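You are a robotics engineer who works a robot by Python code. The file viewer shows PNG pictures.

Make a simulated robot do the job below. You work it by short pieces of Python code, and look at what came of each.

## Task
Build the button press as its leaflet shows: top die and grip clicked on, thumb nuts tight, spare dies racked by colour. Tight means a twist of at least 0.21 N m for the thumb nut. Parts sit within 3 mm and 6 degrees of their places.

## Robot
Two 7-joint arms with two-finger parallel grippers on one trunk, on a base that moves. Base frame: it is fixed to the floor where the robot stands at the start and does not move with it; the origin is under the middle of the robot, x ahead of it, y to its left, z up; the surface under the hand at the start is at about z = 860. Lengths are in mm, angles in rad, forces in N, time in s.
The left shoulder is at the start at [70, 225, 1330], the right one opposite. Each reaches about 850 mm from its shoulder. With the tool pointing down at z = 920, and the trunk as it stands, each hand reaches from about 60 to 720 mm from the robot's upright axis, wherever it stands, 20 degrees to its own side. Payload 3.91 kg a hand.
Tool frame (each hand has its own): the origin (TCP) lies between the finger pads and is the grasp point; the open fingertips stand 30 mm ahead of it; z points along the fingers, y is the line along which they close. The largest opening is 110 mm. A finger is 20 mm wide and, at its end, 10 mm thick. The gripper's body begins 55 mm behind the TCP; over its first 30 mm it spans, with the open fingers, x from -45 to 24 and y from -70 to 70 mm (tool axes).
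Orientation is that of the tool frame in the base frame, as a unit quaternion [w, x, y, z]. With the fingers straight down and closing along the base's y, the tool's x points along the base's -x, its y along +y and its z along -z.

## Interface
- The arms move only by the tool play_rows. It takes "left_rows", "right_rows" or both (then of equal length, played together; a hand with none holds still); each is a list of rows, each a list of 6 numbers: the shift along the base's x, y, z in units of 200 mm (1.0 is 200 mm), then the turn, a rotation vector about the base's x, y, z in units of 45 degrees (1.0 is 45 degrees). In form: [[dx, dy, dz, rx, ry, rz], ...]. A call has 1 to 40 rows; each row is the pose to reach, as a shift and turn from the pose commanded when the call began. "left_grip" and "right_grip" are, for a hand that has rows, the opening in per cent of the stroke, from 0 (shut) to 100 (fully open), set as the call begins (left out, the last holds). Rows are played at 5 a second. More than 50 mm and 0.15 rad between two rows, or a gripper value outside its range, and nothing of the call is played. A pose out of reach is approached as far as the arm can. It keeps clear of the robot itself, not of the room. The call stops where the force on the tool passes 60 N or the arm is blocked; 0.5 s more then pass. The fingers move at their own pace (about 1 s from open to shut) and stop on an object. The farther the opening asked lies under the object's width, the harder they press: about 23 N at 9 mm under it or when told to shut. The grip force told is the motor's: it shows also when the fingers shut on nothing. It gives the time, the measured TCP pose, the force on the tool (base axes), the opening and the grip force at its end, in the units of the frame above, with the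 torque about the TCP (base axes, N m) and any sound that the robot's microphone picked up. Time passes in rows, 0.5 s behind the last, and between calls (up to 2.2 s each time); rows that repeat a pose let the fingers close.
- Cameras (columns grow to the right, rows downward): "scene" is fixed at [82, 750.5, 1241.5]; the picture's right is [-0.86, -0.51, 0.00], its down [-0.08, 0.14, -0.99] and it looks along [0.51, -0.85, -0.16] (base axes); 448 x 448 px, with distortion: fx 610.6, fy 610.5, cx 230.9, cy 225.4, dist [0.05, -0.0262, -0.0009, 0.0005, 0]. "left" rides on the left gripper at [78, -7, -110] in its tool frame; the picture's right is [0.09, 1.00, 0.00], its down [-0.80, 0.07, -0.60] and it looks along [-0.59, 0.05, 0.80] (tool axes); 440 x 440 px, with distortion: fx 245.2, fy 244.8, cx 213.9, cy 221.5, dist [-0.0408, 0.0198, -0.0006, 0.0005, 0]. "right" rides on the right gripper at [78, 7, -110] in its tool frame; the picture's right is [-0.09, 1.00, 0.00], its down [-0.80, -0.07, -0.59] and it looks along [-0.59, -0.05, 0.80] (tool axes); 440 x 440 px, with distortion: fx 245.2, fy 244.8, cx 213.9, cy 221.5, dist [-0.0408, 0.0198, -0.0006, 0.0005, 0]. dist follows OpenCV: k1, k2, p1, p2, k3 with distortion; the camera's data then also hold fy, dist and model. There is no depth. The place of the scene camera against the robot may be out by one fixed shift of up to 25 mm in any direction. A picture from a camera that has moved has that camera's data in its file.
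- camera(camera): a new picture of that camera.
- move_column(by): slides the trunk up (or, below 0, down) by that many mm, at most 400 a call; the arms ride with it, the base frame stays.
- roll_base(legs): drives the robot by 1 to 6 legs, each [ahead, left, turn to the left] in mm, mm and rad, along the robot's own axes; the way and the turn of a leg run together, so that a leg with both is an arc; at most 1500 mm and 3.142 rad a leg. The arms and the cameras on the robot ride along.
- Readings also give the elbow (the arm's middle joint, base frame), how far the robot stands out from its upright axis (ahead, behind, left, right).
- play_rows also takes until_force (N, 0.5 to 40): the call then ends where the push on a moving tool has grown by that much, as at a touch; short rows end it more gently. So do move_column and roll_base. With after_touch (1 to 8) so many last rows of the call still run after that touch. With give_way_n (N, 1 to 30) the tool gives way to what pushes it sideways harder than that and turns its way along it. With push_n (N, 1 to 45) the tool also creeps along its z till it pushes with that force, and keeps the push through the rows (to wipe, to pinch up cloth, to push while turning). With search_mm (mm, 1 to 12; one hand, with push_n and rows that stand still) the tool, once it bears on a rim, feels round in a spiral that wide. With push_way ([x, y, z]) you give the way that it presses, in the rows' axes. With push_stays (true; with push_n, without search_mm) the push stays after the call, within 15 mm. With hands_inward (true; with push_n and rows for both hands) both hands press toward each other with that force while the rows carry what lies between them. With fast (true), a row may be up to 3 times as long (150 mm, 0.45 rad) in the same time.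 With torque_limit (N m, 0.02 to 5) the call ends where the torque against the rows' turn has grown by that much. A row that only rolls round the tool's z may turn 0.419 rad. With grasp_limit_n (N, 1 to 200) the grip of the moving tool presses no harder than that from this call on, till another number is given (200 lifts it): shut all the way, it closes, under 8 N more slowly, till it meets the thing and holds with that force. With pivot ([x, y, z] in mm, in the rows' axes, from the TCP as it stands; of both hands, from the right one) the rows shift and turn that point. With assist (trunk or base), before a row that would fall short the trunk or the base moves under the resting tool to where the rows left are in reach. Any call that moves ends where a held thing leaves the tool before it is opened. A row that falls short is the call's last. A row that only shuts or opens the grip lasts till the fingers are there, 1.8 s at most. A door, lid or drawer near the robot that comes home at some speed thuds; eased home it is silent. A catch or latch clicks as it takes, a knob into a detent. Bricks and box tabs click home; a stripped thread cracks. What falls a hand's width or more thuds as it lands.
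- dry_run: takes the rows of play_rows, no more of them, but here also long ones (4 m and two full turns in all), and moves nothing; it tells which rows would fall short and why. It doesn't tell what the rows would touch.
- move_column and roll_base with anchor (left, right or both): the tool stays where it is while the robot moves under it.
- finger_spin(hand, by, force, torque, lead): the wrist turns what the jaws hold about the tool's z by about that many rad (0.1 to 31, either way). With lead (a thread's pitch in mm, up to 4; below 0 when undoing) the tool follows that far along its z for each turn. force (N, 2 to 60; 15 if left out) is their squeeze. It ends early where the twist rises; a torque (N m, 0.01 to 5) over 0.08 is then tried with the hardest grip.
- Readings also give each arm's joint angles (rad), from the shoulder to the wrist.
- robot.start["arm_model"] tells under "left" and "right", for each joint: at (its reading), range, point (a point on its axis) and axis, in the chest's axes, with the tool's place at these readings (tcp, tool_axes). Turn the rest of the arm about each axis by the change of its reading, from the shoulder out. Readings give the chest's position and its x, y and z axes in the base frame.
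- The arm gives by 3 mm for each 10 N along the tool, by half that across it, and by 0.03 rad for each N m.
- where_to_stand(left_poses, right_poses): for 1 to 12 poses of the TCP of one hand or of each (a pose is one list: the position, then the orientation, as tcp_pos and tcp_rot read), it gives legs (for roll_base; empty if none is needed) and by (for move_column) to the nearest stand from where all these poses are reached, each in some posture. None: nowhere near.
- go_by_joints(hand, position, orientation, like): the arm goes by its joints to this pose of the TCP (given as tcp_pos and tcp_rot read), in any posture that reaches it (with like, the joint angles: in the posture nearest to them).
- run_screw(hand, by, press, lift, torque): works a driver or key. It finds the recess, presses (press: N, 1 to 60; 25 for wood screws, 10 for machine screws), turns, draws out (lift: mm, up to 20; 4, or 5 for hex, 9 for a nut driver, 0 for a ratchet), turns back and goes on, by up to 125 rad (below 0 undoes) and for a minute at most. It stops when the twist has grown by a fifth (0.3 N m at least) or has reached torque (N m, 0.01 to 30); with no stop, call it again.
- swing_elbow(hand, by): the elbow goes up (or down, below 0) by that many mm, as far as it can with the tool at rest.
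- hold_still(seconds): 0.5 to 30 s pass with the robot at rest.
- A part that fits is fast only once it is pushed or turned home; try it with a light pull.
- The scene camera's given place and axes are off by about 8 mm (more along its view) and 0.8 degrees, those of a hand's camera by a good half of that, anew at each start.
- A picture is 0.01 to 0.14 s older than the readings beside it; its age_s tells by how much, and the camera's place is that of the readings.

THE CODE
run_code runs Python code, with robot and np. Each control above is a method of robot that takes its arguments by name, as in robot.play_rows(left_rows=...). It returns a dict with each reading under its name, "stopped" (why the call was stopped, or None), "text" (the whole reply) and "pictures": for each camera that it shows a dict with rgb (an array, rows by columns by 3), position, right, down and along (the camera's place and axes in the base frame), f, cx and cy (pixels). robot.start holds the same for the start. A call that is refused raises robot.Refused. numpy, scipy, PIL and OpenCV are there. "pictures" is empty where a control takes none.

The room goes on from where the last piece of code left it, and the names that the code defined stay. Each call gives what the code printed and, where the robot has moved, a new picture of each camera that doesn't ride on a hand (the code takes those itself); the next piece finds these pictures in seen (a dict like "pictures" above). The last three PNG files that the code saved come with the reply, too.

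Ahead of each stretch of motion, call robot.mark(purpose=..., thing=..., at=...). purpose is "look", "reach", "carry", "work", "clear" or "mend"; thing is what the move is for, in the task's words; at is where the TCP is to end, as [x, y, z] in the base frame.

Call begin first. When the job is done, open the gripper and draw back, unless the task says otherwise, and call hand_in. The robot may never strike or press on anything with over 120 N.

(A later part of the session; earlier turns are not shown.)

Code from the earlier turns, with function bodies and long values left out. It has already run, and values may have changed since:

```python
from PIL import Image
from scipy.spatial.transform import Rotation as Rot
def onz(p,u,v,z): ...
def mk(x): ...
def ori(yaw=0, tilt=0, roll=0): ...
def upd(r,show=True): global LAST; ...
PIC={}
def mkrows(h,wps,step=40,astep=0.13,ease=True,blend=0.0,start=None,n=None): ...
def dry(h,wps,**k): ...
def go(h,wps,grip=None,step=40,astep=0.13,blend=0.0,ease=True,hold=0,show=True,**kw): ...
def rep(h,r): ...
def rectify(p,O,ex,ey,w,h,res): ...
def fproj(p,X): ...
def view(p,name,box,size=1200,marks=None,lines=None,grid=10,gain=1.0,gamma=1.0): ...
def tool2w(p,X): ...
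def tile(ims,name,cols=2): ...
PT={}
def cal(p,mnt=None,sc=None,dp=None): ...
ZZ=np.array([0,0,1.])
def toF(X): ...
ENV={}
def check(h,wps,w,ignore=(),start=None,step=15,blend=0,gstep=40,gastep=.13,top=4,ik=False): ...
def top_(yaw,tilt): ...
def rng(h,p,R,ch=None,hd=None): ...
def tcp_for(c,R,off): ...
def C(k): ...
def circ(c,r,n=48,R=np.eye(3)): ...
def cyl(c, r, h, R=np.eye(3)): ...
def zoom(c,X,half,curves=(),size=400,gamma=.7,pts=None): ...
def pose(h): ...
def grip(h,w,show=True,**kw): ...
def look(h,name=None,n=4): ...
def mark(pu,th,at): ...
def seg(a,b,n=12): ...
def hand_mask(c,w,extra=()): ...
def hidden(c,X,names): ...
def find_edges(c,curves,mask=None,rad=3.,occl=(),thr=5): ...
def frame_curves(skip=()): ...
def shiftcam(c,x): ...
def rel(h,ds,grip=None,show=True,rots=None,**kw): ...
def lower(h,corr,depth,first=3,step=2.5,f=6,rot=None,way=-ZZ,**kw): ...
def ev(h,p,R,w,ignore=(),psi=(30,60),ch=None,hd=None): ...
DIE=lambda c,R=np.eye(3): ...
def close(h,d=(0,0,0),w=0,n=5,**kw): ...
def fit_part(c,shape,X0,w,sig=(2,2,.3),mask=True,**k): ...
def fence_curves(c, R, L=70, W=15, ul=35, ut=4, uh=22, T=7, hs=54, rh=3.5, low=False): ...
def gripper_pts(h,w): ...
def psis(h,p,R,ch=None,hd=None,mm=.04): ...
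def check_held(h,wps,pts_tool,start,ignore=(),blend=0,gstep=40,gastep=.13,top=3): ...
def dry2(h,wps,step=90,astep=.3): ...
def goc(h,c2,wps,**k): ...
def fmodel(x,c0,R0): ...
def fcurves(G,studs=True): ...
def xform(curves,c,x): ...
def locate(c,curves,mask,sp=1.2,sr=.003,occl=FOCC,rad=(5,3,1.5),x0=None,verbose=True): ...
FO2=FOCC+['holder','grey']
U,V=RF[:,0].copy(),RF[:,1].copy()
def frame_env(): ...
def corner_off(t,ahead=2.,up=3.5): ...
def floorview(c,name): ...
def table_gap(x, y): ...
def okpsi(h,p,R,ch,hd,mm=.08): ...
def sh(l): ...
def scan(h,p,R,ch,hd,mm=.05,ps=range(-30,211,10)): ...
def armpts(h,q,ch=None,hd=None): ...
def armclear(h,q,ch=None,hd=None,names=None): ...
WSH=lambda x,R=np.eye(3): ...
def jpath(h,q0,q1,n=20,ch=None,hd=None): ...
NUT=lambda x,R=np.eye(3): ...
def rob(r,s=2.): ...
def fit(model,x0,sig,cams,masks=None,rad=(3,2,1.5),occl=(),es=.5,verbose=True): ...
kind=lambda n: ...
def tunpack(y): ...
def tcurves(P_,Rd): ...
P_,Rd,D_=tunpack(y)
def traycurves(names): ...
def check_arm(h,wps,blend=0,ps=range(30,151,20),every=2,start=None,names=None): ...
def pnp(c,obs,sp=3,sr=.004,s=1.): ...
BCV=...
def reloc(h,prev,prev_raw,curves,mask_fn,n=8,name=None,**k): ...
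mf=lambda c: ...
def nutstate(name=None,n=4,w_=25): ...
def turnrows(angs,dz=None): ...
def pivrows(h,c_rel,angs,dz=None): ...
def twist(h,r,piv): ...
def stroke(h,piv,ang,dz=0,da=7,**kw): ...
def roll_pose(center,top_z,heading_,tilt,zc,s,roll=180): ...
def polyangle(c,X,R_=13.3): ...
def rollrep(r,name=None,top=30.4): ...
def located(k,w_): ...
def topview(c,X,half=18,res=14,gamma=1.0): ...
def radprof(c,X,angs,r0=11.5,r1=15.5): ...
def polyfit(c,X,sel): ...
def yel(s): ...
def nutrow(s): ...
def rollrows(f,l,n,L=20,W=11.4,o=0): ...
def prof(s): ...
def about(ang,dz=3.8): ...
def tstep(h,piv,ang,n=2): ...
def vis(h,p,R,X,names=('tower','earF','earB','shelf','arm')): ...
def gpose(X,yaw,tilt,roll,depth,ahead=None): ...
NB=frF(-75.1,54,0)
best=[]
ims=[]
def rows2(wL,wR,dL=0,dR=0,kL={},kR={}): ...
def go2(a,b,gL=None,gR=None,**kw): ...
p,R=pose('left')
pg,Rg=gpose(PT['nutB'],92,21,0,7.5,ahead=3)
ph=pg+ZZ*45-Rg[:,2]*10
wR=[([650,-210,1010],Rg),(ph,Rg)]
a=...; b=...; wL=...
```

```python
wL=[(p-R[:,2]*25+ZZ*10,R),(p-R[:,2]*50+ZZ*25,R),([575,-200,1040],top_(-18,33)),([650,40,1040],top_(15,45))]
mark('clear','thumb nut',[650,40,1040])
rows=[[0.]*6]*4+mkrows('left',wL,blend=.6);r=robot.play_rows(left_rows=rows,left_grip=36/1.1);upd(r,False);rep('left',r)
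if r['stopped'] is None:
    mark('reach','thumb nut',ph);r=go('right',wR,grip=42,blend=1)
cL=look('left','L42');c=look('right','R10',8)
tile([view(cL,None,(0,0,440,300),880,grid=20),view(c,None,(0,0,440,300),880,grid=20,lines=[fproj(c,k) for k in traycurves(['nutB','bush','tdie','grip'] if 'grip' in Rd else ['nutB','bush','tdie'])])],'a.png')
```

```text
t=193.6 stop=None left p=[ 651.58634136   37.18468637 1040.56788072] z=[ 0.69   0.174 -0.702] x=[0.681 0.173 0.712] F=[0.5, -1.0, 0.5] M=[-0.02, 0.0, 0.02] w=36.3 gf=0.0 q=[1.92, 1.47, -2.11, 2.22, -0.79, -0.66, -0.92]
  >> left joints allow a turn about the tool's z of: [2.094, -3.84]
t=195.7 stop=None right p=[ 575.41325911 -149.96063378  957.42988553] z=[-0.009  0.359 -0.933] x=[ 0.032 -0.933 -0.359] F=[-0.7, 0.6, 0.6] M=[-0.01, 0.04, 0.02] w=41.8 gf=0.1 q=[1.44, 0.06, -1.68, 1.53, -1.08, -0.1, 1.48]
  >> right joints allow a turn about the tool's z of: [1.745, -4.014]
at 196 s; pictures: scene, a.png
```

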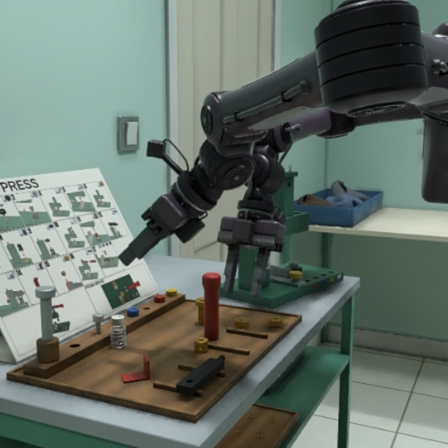

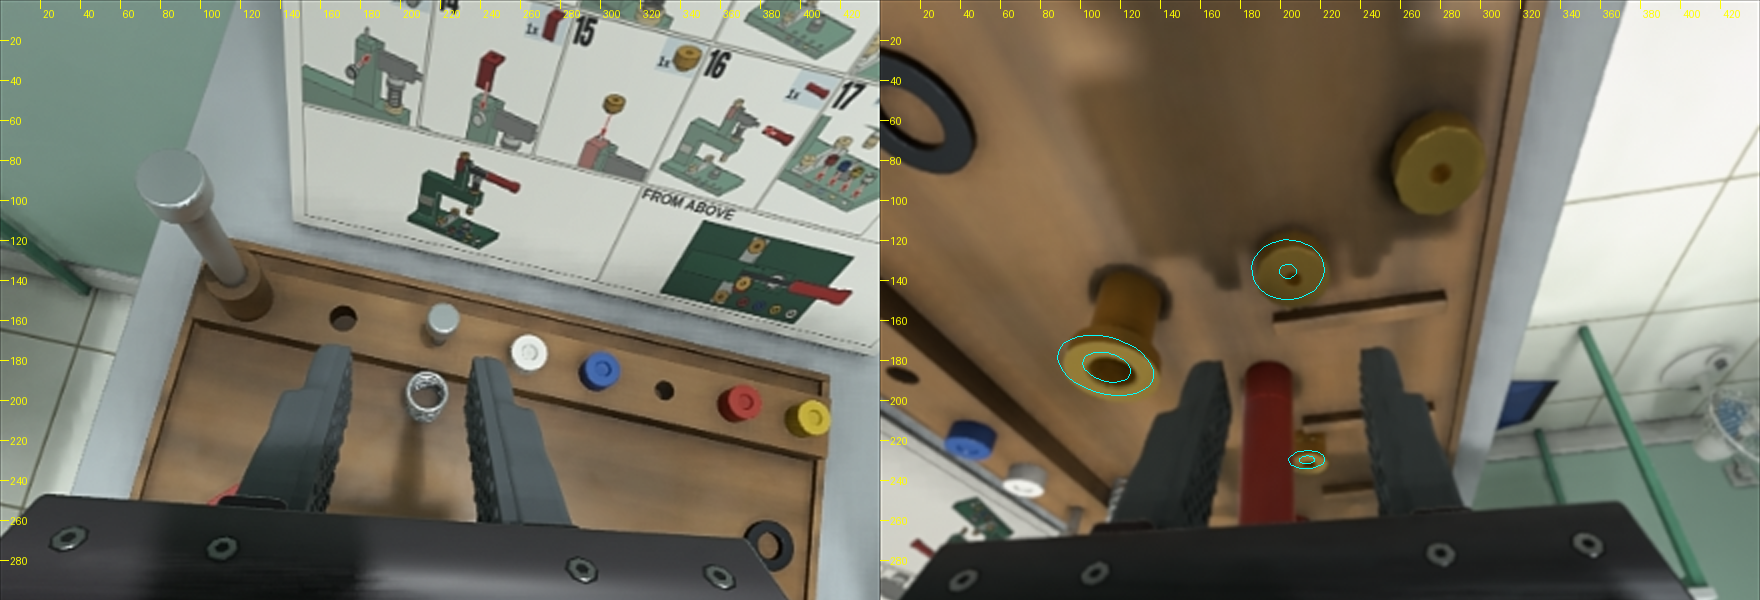

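```python
cv_=traycurves(['nutB','nutA','bush','ring'])
c2=locate(c,cv_,hand_mask(c,42),sp=2.5,sr=.006,occl=[],rad=(7,4,2))
print(c2['tcp']-c['tcp'],np.degrees(Rot.from_matrix(c2['R']@c['R'].T).as_rotvec()))
view(c2,'a.png',(60,40,330,220),1500,lines=[fproj(c2,k) for k in cv_],gamma=.6)
print('target',pg,'now',c2['tcp'])
```

```text
fit n 218 med 0.4 x [ 1.151 -2.159 -1.148 -0.001 -0.004  0.009] sd [0.352 0.321 0.266 0.004 0.004 0.003]
[ 1.15090088 -2.1590157  -1.1475524 ] [-0.06330333 -0.22995741  0.48964387]
target [ 576.25997691 -146.60768195  904.14905219] now [ 576.40191302 -152.0065274   956.19229496]
at 196 s; pictures: a.png
```

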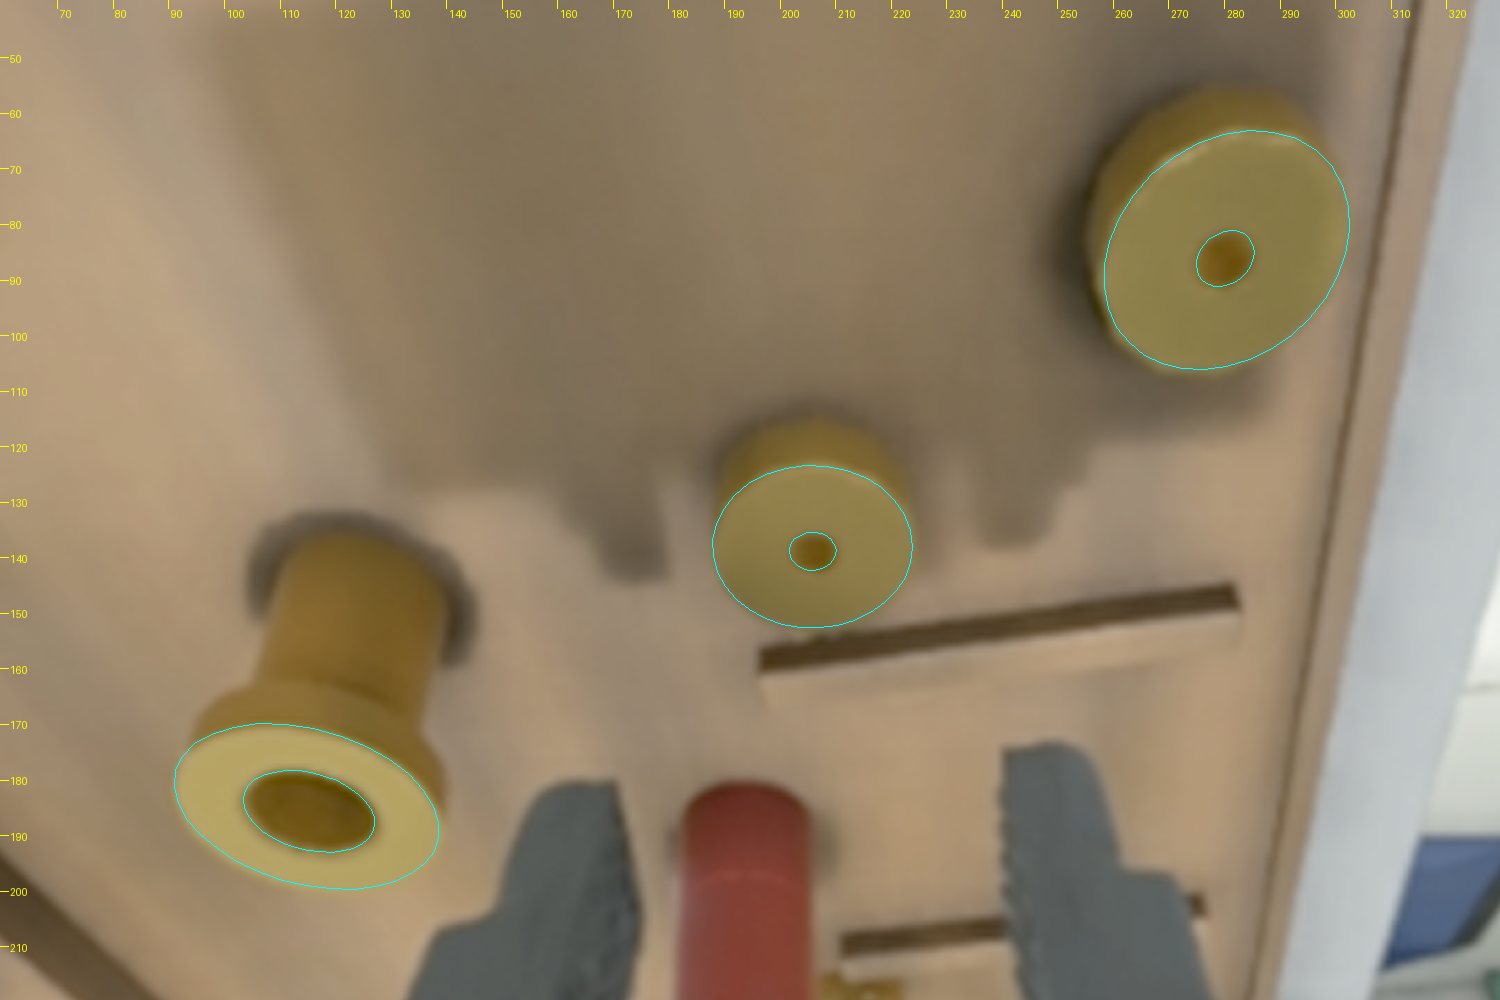

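```python
pg,Rg=gpose(PT['nutB'],92,21,0,8.5,ahead=3.5)
mark('reach','thumb nut',pg)
r=goc('right',c2,[(pg+ZZ*18,Rg),(pg,Rg)],step=18,hold=1)
c3,c3r=reloc('right',c2,c,cv_,lambda k:hand_mask(k,42),8,'R11',sp=1.5,sr=.004,occl=[],rad=(5,3,2))
print(c3['tcp']-pg)
view(c3,'a.png',(60,60,350,260),1400,lines=[fproj(c3,k) for k in cv_],gamma=.6)
```

```text
t=196.8 stop=None right p=[ 574.6432323  -144.02326503  906.23339324] z=[-0.014  0.355 -0.935] x=[ 0.022 -0.935 -0.355] F=[0.7, 0.2, 0.1] M=[-0.02, 0.01, 0.02] w=41.8 gf=0.1 q=[1.38, 0.02, -1.76, 1.44, -0.99, -0.12, 1.43]
  >> right joints allow a turn about the tool's z of: [2.094, -3.316]
fit n 164 med 0.47 x [ 1.007 -1.43  -0.185 -0.002 -0.    -0.004] sd [0.14  0.205 0.196 0.003 0.003 0.003]
[0.00501388 0.05359532 1.69634444]
at 197 s; pictures: scene, a.png
```

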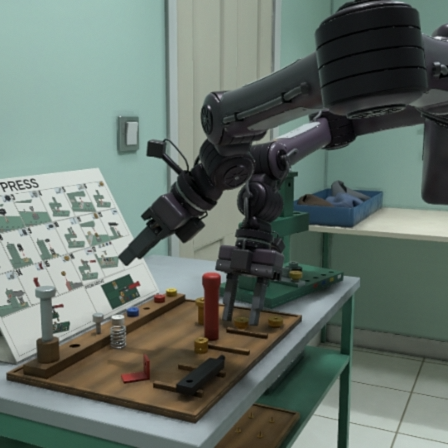

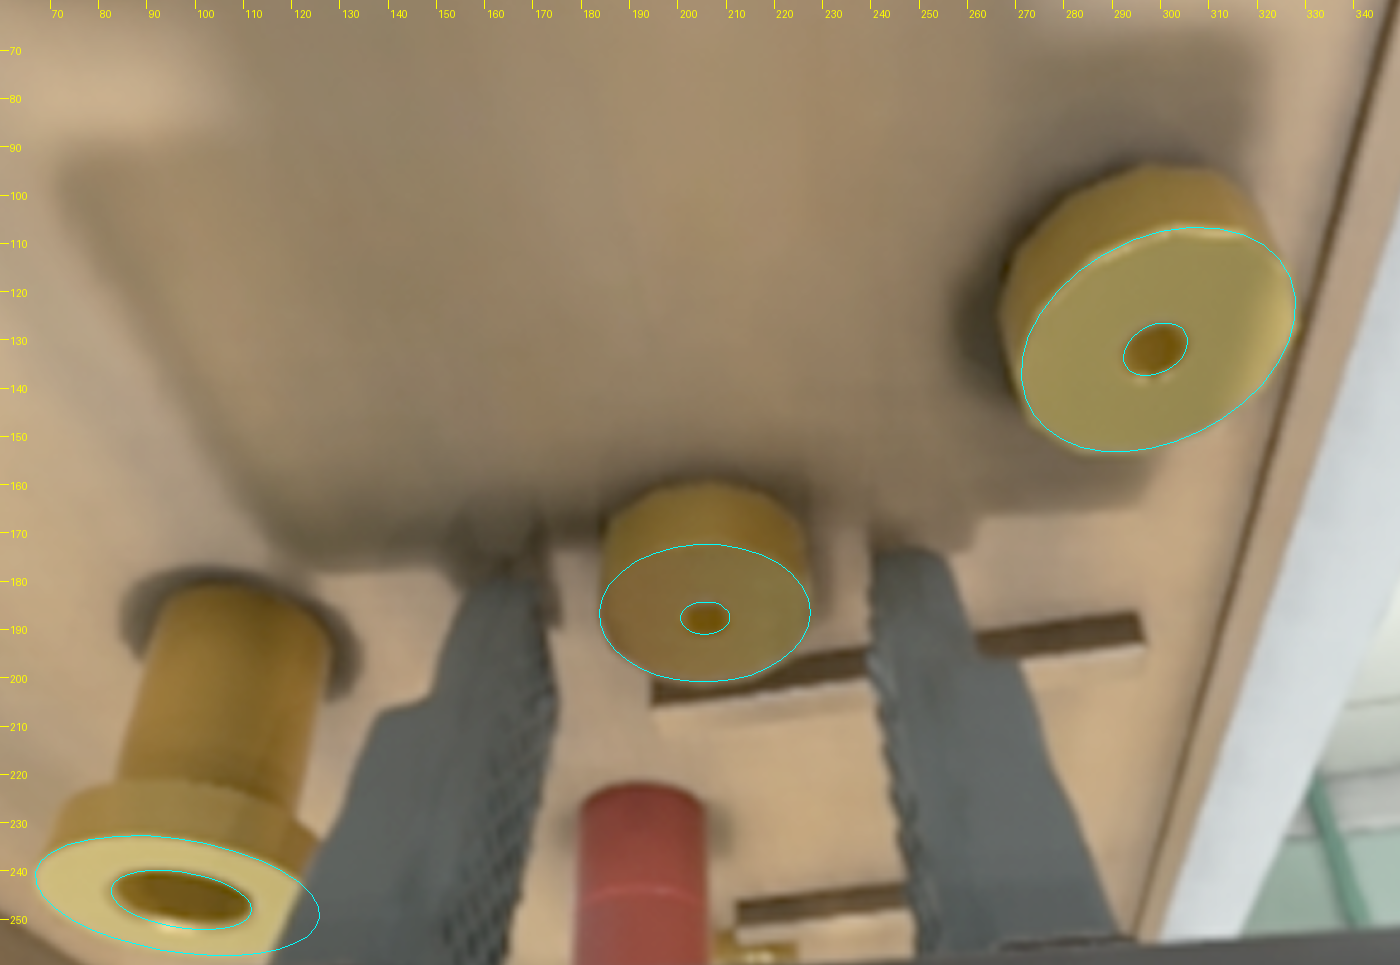

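```python
r=close('right',(0,0,-1.5),n=5)
c4,c4r=reloc('right',c3,c3r,traycurves(['nutA','bush']),lambda k:hand_mask(k,26),8,'g_nutB',sp=1.5,sr=.003,occl=[],rad=(4,3,2))
Xn=fit_part(c4,lambda x:NUT(x),PT['nutB'].copy(),26,sig=(2,2,.2),rad=(4,2,1.5))
noffB=c4['R'].T@(Xn-c4['tcp']);RnB=c4['R'].copy();print(Xn-PT['nutB'],noffB,corner_off(21,3.5,8.5))
view(c4,'a.png',(150,140,270,230),1200,lines=[fproj(c4,k) for k in NUT(Xn)],gamma=.6)
ENV.pop('nutB')
ph=tcp_for(NB+ZZ*48,ori(186,21,0),noffB);print(ph)
p,R=pose('right')
wR=[(p+ZZ*60+[5,-5,0],R),([690,-215,1000],ori(105,18)),([755,-300,1005],ori(135,16)),([738,-385,975],ori(172,20)),(ph,ori(186,21))]
check('right',wR,26,blend=.8,ignore=['tray','table']);dry('right',wR,blend=.8);check_arm('right',wR,.8,ps=range(90,151,15))
```

```text
t=197.9 stop=None right p=[ 574.34281102 -145.19066707  904.15341154] z=[-0.013  0.362 -0.932] x=[ 0.024 -0.932 -0.363] F=[0.0, -0.1, 0.3] M=[0.01, 0.03, 0.0] w=27.2 gf=23.3 q=[1.37, 0.02, -1.76, 1.44, -0.97, -0.13, 1.42]
  >> right joints allow a turn about the tool's z of: [2.094, -3.316]
fit n 119 med 0.44 x [ 0.238  0.931 -0.443  0.     0.001 -0.002] sd [0.134 0.194 0.176 0.003 0.002 0.002]
fit n 33 med 0.55 x [ 575.019 -141.015  880.076] sd [0.235 0.399 0.198]
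[-1.08642667  1.18017644  0.01773184] [ 2.0625416   0.94500336 23.30551265] [-3.68634094  0.         23.3188542 ]
[ 701.47151901 -412.3438361   952.12685821]
clear [(11.2, 'body', 'arm', [701.0, -412.0, 952.0]), (16.6, 'finger', 'st2', [701.0, -412.0, 952.0]), (19.8, 'finger', 'fenceup', [701.0, -412.0, 952.0]), (22.9, 'body', 'column', [712.0, -244.0, 1002.0])]
17 every row is in reach
[ 578. -149.  942.] [(90, 32), (105, 59), (120, 87), (135, 88), (150, 88)]
[ 626. -178.  979.] [(90, 45), (105, 72), (120, 96), (135, 100), (150, 101)]
[ 688. -216.  998.] [(90, 58), (105, 82), (120, 100), (135, 111), (150, 112)]
[ 723. -258. 1003.] [(105, 84), (120, 102), (135, 110), (150, 111)]
[ 751. -299. 1004.] [(135, 110), (150, 116)]
[ 748. -333.  993.] [(150, 108)]
[ 742. -367.  981.] [(150, 97)]
[ 721. -398.  964.] [(150, 85)]
at 198 s; pictures: scene, a.png
```

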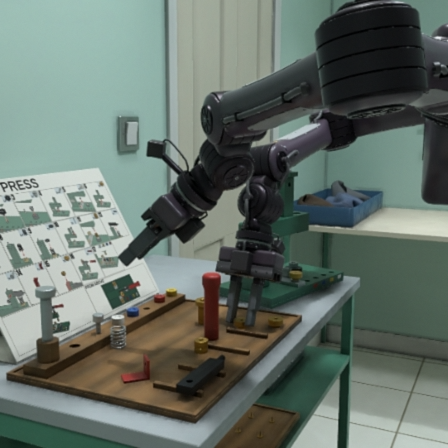

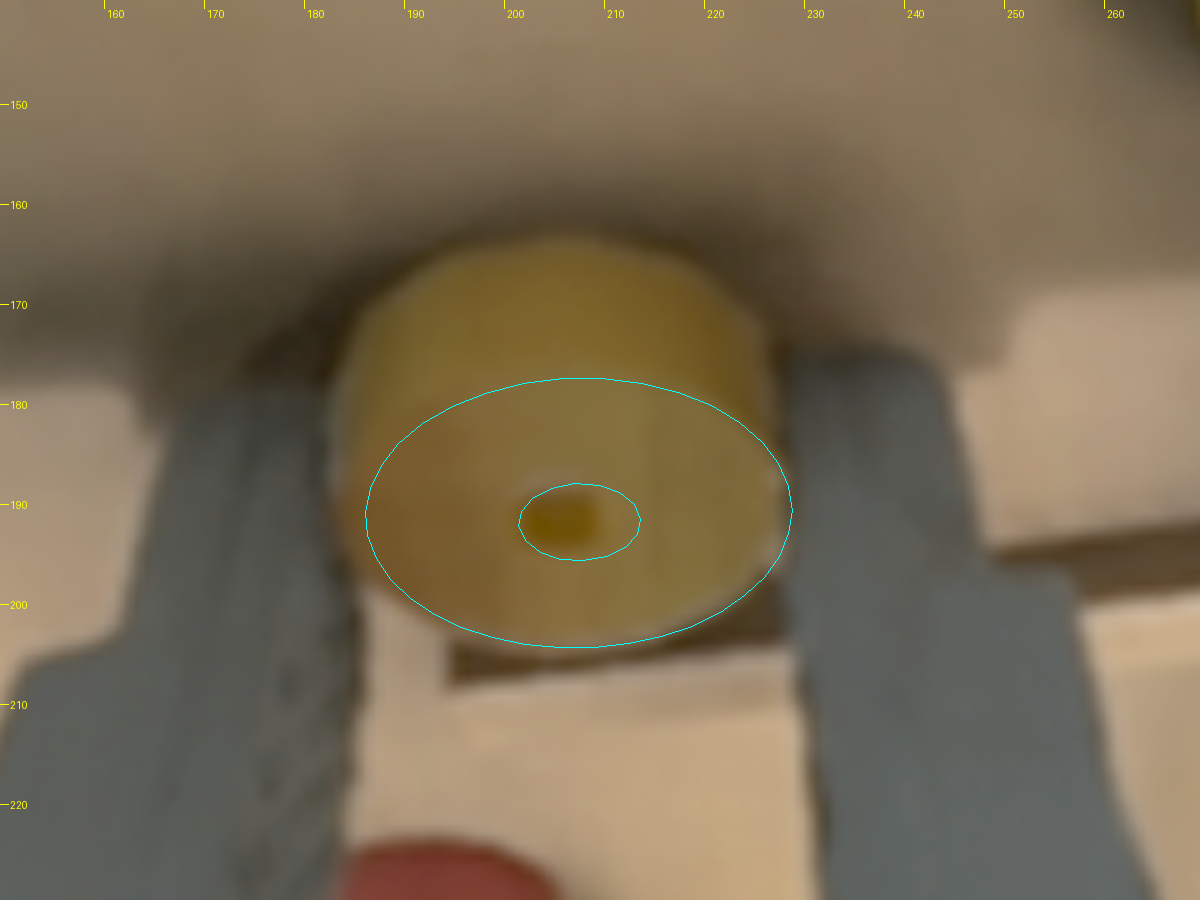

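```python
Xn=onz(c4,205.4,191.6,880.1);noffB=c4['R'].T@(Xn-c4['tcp']);print(noffB,Xn-PT['nutB'])
upB=c4['R'].T@ZZ;print(upB,np.degrees(np.arcsin(upB[0])))
for hd_ in(192,198,204):
    Rb=ori(hd_,21.2);ph=tcp_for(NB+ZZ*46,Rb,noffB)
    wR=[(p+ZZ*60+[5,-5,0],R),([690,-215,1000],ori(105,18)),([755,-300,1005],ori(135,16)),([735,-385,975],ori(175,20)),(ph,Rb)]
    w2=wR+[(ph-ZZ*16,Rb)]+[(tcp_for(NB+ZZ*30,ori(a,21.2),noffB),ori(a,21.2)) for a in(185,168)]
    check('right',w2,26,blend=.5,ignore=['tray','table','st2']);dry('right',w2,blend=.5)
```

```text
[ 2.46557169 -0.30849352 23.12441367] [0.17989659 0.77728807 0.0420401 ]
[-0.3598847  -0.00030943 -0.93299673] -21.093115427772215
clear [(5.1, 'finger', 'fenceup', [701.0, -416.0, 934.0]), (10.0, 'finger', 'wB', [701.0, -414.0, 934.0]), (10.1, 'body', 'arm', [701.0, -413.0, 939.0]), (13.9, 'finger', 'fence', [701.0, -415.0, 934.0])]
22 every row is in reach
clear [(5.1, 'finger', 'fenceup', [701.0, -416.0, 934.0]), (8.9, 'body', 'arm', [701.0, -412.0, 938.0]), (10.0, 'finger', 'wB', [701.0, -413.0, 934.0]), (11.1, 'body', 'column', [702.0, -412.0, 944.0])]
23 every row is in reach
clear [(4.9, 'body', 'arm', [701.0, -412.0, 939.0]), (5.1, 'finger', 'fenceup', [701.0, -416.0, 934.0]), (8.4, 'body', 'column', [702.0, -411.0, 945.0]), (10.0, 'finger', 'wB', [701.0, -412.0, 934.0])]
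25 every row is in reach
at 198 s; pictures: scene
```

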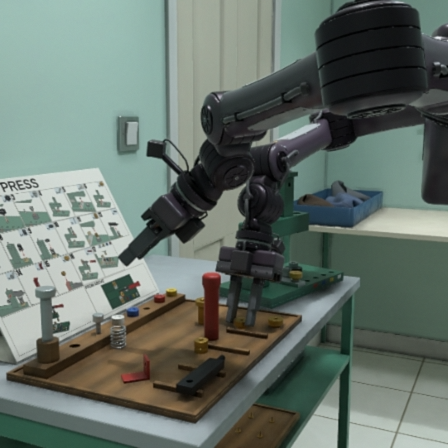

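```python
Rb=ori(197,21.2);ph=tcp_for(NB+ZZ*49,Rb,noffB)
wR=[(p+ZZ*60+[5,-5,0],R),([690,-215,1000],ori(105,18)),([755,-300,1005],ori(135,16)),([735,-385,975],ori(175,20)),(ph-[2,-.7,0],Rb)]
mark('carry','thumb nut',tcp_for(NB+ZZ*30.5,Rb,noffB))
r=go('right',wR,blend=.6)
c=look('right','R12',8)
x0=np.r_[4,-1.3,0,0,0,0.]
held=lambda k:[tool2w(k,noffB)+circ(np.zeros(3),14,16),tool2w(k,noffB)+circ(-ZZ*10,14,16),tool2w(k,noffB)+circ(-ZZ*15,8,16)]
c2=locate(shiftcam(c,x0),BCV,hand_mask(c,26,[np.vstack(held(c))]),sp=2,sr=.005,occl=FO2+['fence','fenceup'],rad=(6,3,1.5))
print(c2['tcp']-c['tcp'],toF(tool2w(c2,noffB)))
view(c2,'a.png',(0,0,440,300),1760,lines=[fproj(c2,k) for k in BCV]+[fproj(c2,k) for k in NUT(tool2w(c2,noffB))],gamma=.7,grid=20)
```

```text
t=202.3 stop=None right p=[ 699.3608408  -412.41588473  950.72545143] z=[-0.344 -0.11  -0.932] x=[ 0.892  0.271 -0.361] F=[0.1, 0.0, -0.9] M=[0.01, -0.01, -0.05] w=27.2 gf=23.3 q=[1.8, 0.06, -2.4, 1.13, -1.19, 0.81, -0.8]
  >> right joints allow a turn about the tool's z of: [4.014, -2.269]
fit n 126 med 0.23 x [-0.17   0.172  1.126  0.005 -0.003 -0.002] sd [0.219 0.375 0.286 0.002 0.002 0.002]
[ 3.82962888 -1.12779172  1.12586852] [[-74.36867525]
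 [ 56.37397123]
 [ 47.55394957]]
at 202 s; pictures: scene, a.png
```

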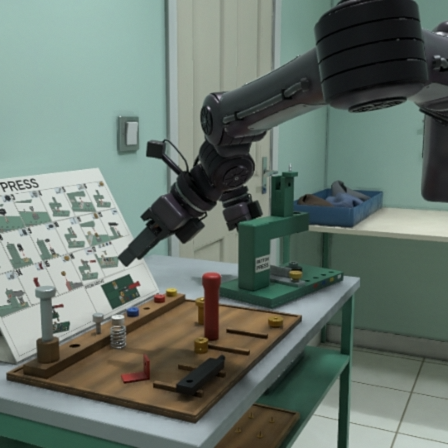

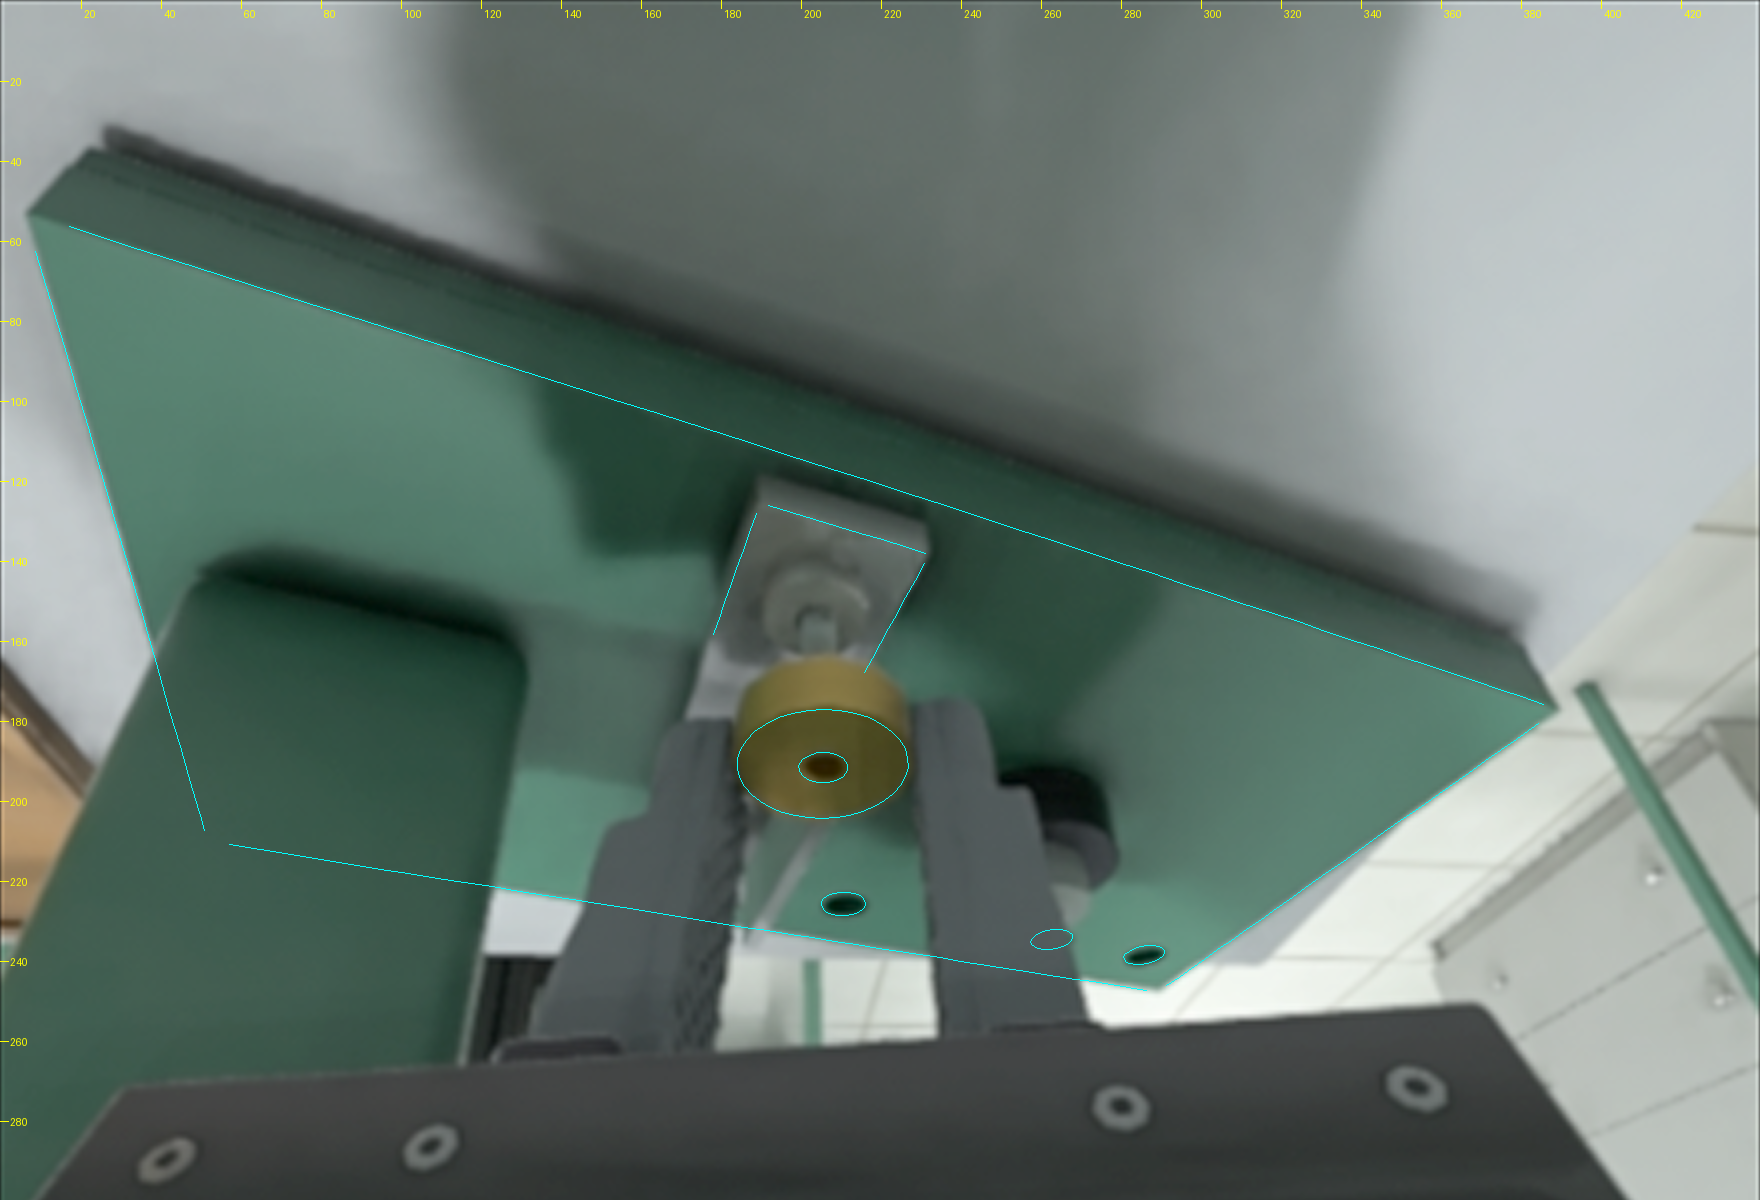

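```python
L=[fproj(c2,k) for k in [circ(NB+ZZ*12,9,32),circ(NB+ZZ*12,3,16),circ(NB+ZZ*25.5,2,16),seg(NB+ZZ*12,NB+ZZ*25.5,3)]+NUT(tool2w(c2,noffB))]
view(c2,'a.png',(170,115,245,210),1200,lines=L,gamma=.7)
print(c2['R']@upB)
```

```text
[-0.00219429 -0.00048279  0.99999748]
at 202 s; pictures: a.png
```

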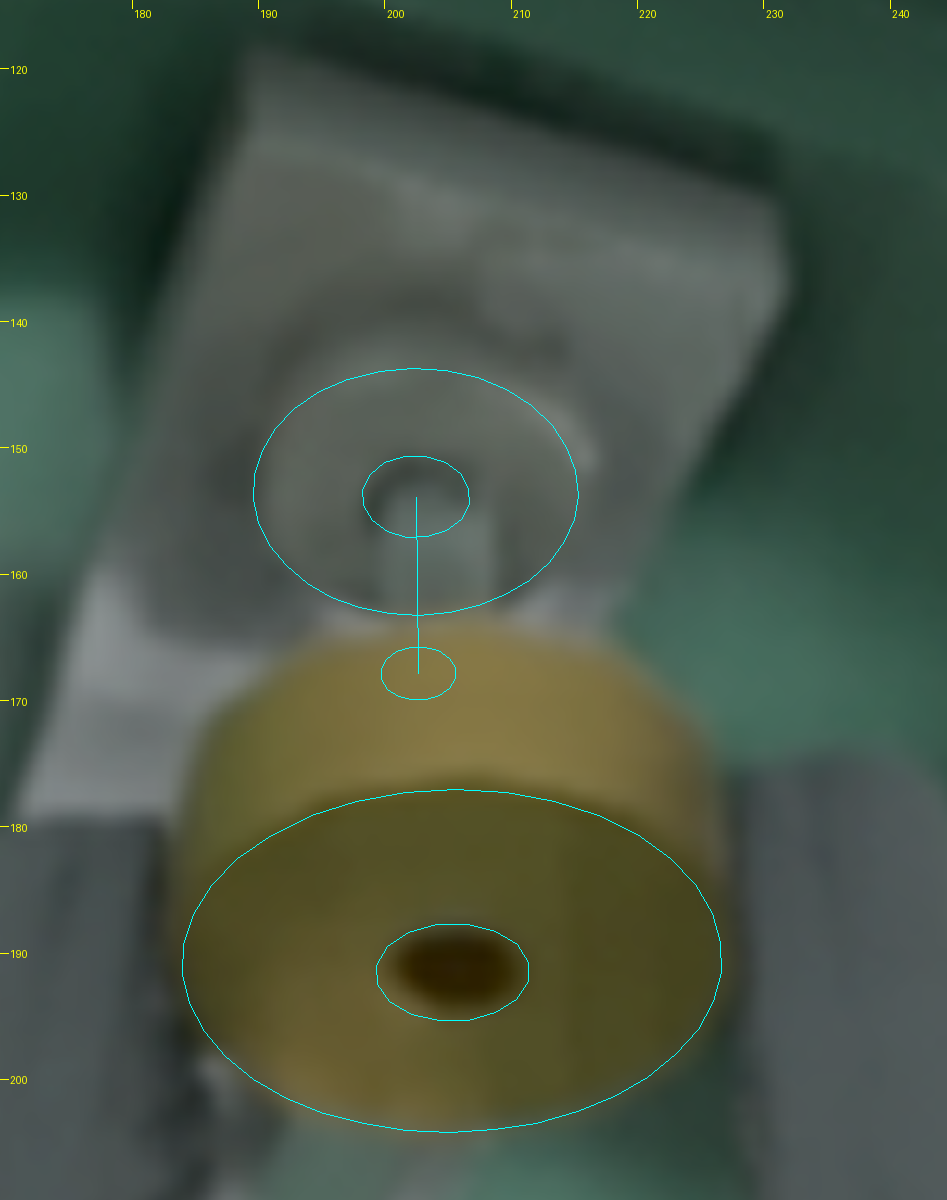

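```python
NB2=NB+c2['R'][:,1]*1.05*[1,1,0]+V*0.3;print(toF(NB2).ravel())
corr=(NB2-tool2w(c2,noffB))*[1,1,0];print(corr)
mark('carry','thumb nut',tcp_for(NB2+ZZ*30.5,Rb,noffB))
r=lower('right',corr*1.0,19,first=4,step=2.5,f=5)
mk=lambda k:hand_mask(k,26,[np.vstack(held(k))])
c3,c3r=reloc('right',c2,c,BCV,mk,8,'R13',sp=1.2,sr=.003,occl=FO2+['fence','fenceup'],rad=(4,2,1.5))
print(toF(tool2w(c3,noffB)).ravel(),c3['R']@upB)
L=[fproj(c3,k) for k in [circ(NB2+ZZ*12,9,32)]+NUT(tool2w(c3,noffB))]
view(c3,'a.png',(160,130,255,220),1000,lines=L,gamma=.7)
```

```text
[-74.15661115  54.76099617   0.        ]
[[-1.62618549  0.04669567 -0.        ]]
Traceback (most recent call last):
  File "code117", line 4, in <module>
    r=lower('right',corr*1.0,19,first=4,step=2.5,f=5)
  File "code28", line 11, in lower
    return rel(h,[np.array(corr)+way*z for z in zs],until_force=f,rots=None if rot is None else [rot]*len(zs),**kw)
  File "code28", line 3, in rel
    rows=[[float(v) for v in np.r_[np.array(d,float)/200,np.zeros(3) if rots is None else np.array(rots[i])/(np.pi/4)]] for i,d in enumerate(ds)]
                             ~~~~~^^^^^^^^^^^^^^^^^^^^^^^^^^^^^^^^^^^^^^^^^^^^^^^^^^^^^^^^^^^^^^^^^^^^^^^^^^^^^^^^^^^^
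ValueError: all the input arrays must have same number of dimensions, but the array at index 0 has 2 dimension(s) and the array at index 1 has 1 dimension(s)
at 202 s; pictures: none, as the robot has not moved
```

```python
corr=corr.ravel();t2w=lambda k,o:k['tcp']+k['R']@np.array(o,float)
r=lower('right',corr*1.0,19,first=4,step=2.5,f=5)
mk=lambda k:hand_mask(k,26,[np.vstack(held(k))])
c3,c3r=reloc('right',c2,c,BCV,mk,8,'R13',sp=1.2,sr=.003,occl=FO2+['fence','fenceup'],rad=(4,2,1.5))
print(toF(t2w(c3,noffB)).ravel(),c3['R']@upB)
L=[fproj(c3,k) for k in [circ(NB2+ZZ*12,9,32)]+NUT(t2w(c3,noffB))]
view(c3,'a.png',(160,130,255,220),1000,lines=L,gamma=.7)
```

```text
t=204.0 stop=stopped in row 6 (right hand): the force on the tool changed by as much as was asked; the commanded pose now lies on the row's line, as far along as the tool got right p=[ 697.40214943 -412.50265383  944.22344532] z=[-0.347 -0.109 -0.932] x=[ 0.892  0.27  -0.364] F=[-0.3, -0.8, -0.6] M=[-0.01, 0.0, 0.0] w=27.2 gf=22.9 q=[1.78, 0.05, -2.4, 1.12, -1.18, 0.8, -0.8]
  >> right joints allow a turn about the tool's z of: [4.014, -2.269]
  >> stopped in row 6 (right hand): the force on the tool changed by as much as was asked; the commanded pose now lies on the row's line, as far along as the tool got
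fit n 124 med 0.19 x [ 1.1    0.428 -0.559  0.001 -0.     0.   ] sd [0.203 0.299 0.246 0.002 0.002 0.001]
[-74.34729399  55.34611429  40.5009864 ] [-0.0005287  -0.00139707  0.99999888]
at 204 s; pictures: scene, a.png
```

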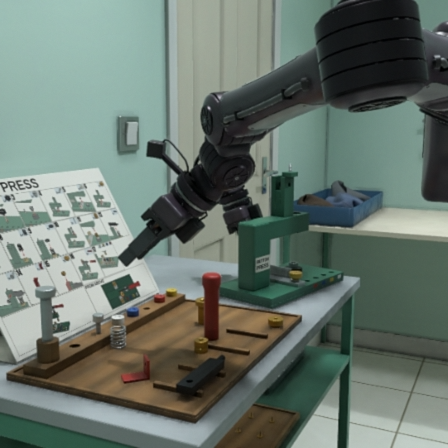

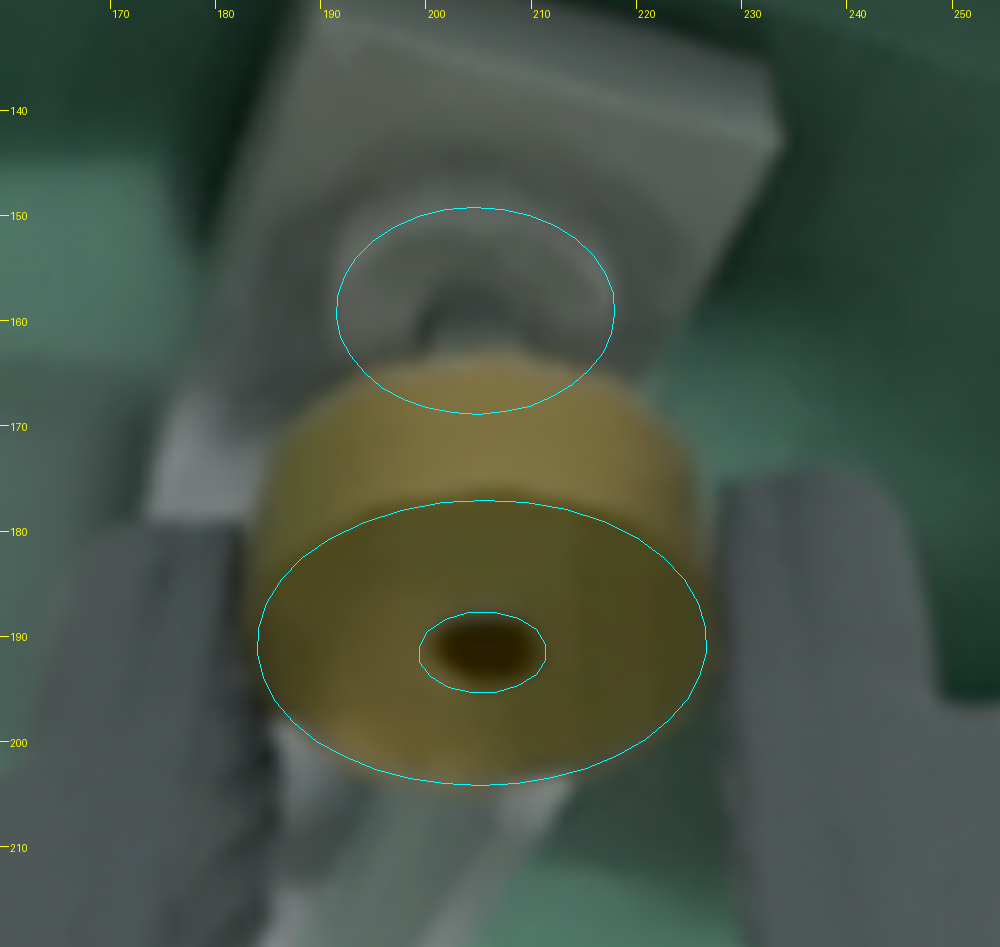

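```python
r=rel('right',[-V*1.7+ZZ*.6]*2+[-V*1.7-ZZ*z for z in(1.5,3.5,5.5,8,10.5,13)],until_force=6)
c3,c3r=reloc('right',c3,c3r,BCV,mk,8,'R14',sp=1.2,sr=.003,occl=FO2+['fence','fenceup'],rad=(4,2,1.5))
print(toF(t2w(c3,noffB)).ravel(),c3['R']@upB)
L=[fproj(c3,k) for k in [circ(NB2+ZZ*12,9,32)]+NUT(t2w(c3,noffB))]
view(c3,'a.png',(160,130,255,220),1000,lines=L,gamma=.7)
```

```text
t=206.2 stop=stopped in row 8 (right hand): the force on the tool changed by as much as was asked; the commanded pose now lies on the row's line, as far along as the tool got right p=[ 697.11842021 -411.49499742  936.78122629] z=[-0.346 -0.111 -0.931] x=[ 0.892  0.27  -0.364] F=[-1.7, -2.2, -0.4] M=[-0.07, 0.02, 0.04] w=26.7 gf=23.5 q=[1.76, 0.05, -2.4, 1.11, -1.18, 0.79, -0.8]
  >> right joints allow a turn about the tool's z of: [4.014, -2.269]
  >> stopped in row 8 (right hand): the force on the tool changed by as much as was asked; the commanded pose now lies on the row's line, as far along as the tool got
fit n 115 med 0.28 x [-0.338 -1.328 -0.709 -0.001 -0.    -0.001] sd [0.209 0.299 0.243 0.002 0.002 0.002]
[-74.27541144  54.57173382  32.40421607] [-0.00085015  0.00143542  0.99999861]
at 206 s; pictures: scene, a.png
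```

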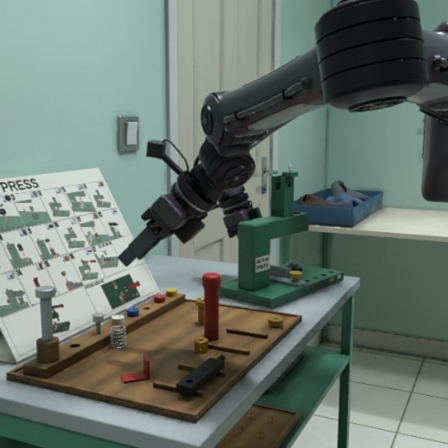

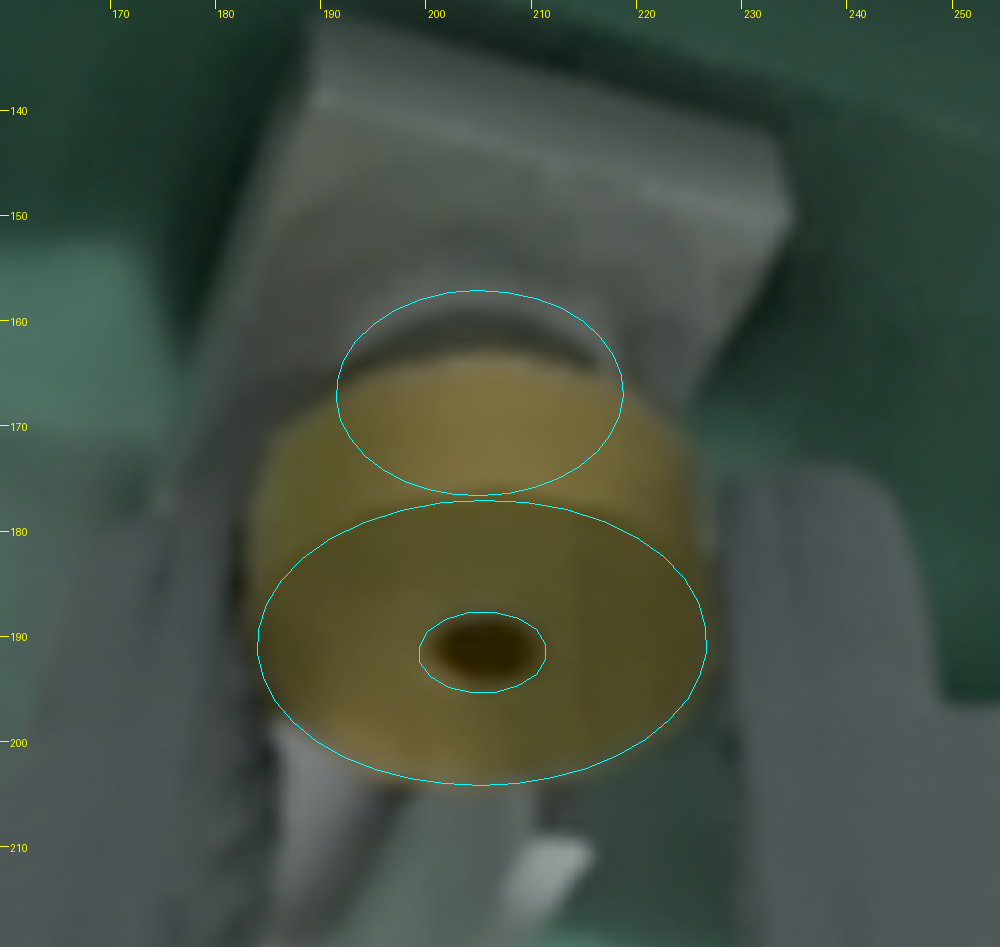

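```python
piv=(c3['R']@noffB)*[1,1,0]
mark('work','thumb nut',c3['tcp'])
r=stroke('right',piv,-28,dz=-3,da=5)
c4,c4r=reloc('right',c3,c3r,BCV,mk,8,'R15',sp=1.5,sr=.004,occl=FO2+['fence','fenceup'],rad=(4,2,1.5))
print(toF(t2w(c4,noffB)).ravel(),c4['R']@upB)
r=rel('right',[ZZ*z for z in(2,4,5.5,5.5,5.5)])
c5,c5r=reloc('right',c4,c4r,BCV,mk,8,'R16',sp=1.2,sr=.003,occl=FO2+['fence','fenceup'],rad=(4,2,1.5))
print(toF(t2w(c5,noffB)).ravel(),c5['R']@upB)
tile([view(k,None,(160,130,255,220),800,lines=[fproj(k,j) for j in NUT(t2w(k,noffB))],gamma=.7) for k in(c4,c5)],'a.png')
```

```text
t=207.6 stop=None right p=[ 696.82792877 -414.02305913  936.64498488] z=[-0.354  0.065 -0.933] x=[ 0.916 -0.175 -0.36 ] F=[-0.9, 0.9, 5.9] M=[-0.02, 0.05, 0.01] w=26.7 gf=23.4 q=[1.7, 0.24, -2.21, 1.16, -1.2, 0.7, -0.4]
  >> right joints allow a turn about the tool's z of: [3.491, -2.793]
twist 0.014
fit n 124 med 0.31 x [ 0.587 -1.05  -0.867  0.001  0.003  0.003] sd [0.225 0.332 0.268 0.002 0.002 0.002]
[-73.65859473  54.64211637  31.99971746] [ 0.00042604 -0.00394403  0.99999213]
t=208.7 stop=None right p=[ 696.79606106 -413.99831799  936.69409531] z=[-0.354  0.066 -0.933] x=[ 0.916 -0.177 -0.36 ] F=[0.4, 3.5, -8.8] M=[0.03, -0.02, 0.03] w=26.7 gf=22.9 q=[1.7, 0.24, -2.2, 1.17, -1.2, 0.69, -0.39]
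  >> right joints allow a turn about the tool's z of: [3.491, -2.793]
fit n 124 med 0.31 x [ 0.062  0.127 -0.158  0.     0.002 -0.002] sd [0.22  0.298 0.253 0.002 0.002 0.002]
[-73.83367566  54.61153194  31.91461173] [ 0.00165927 -0.00377312  0.99999151]
at 209 s; pictures: scene, a.png
```

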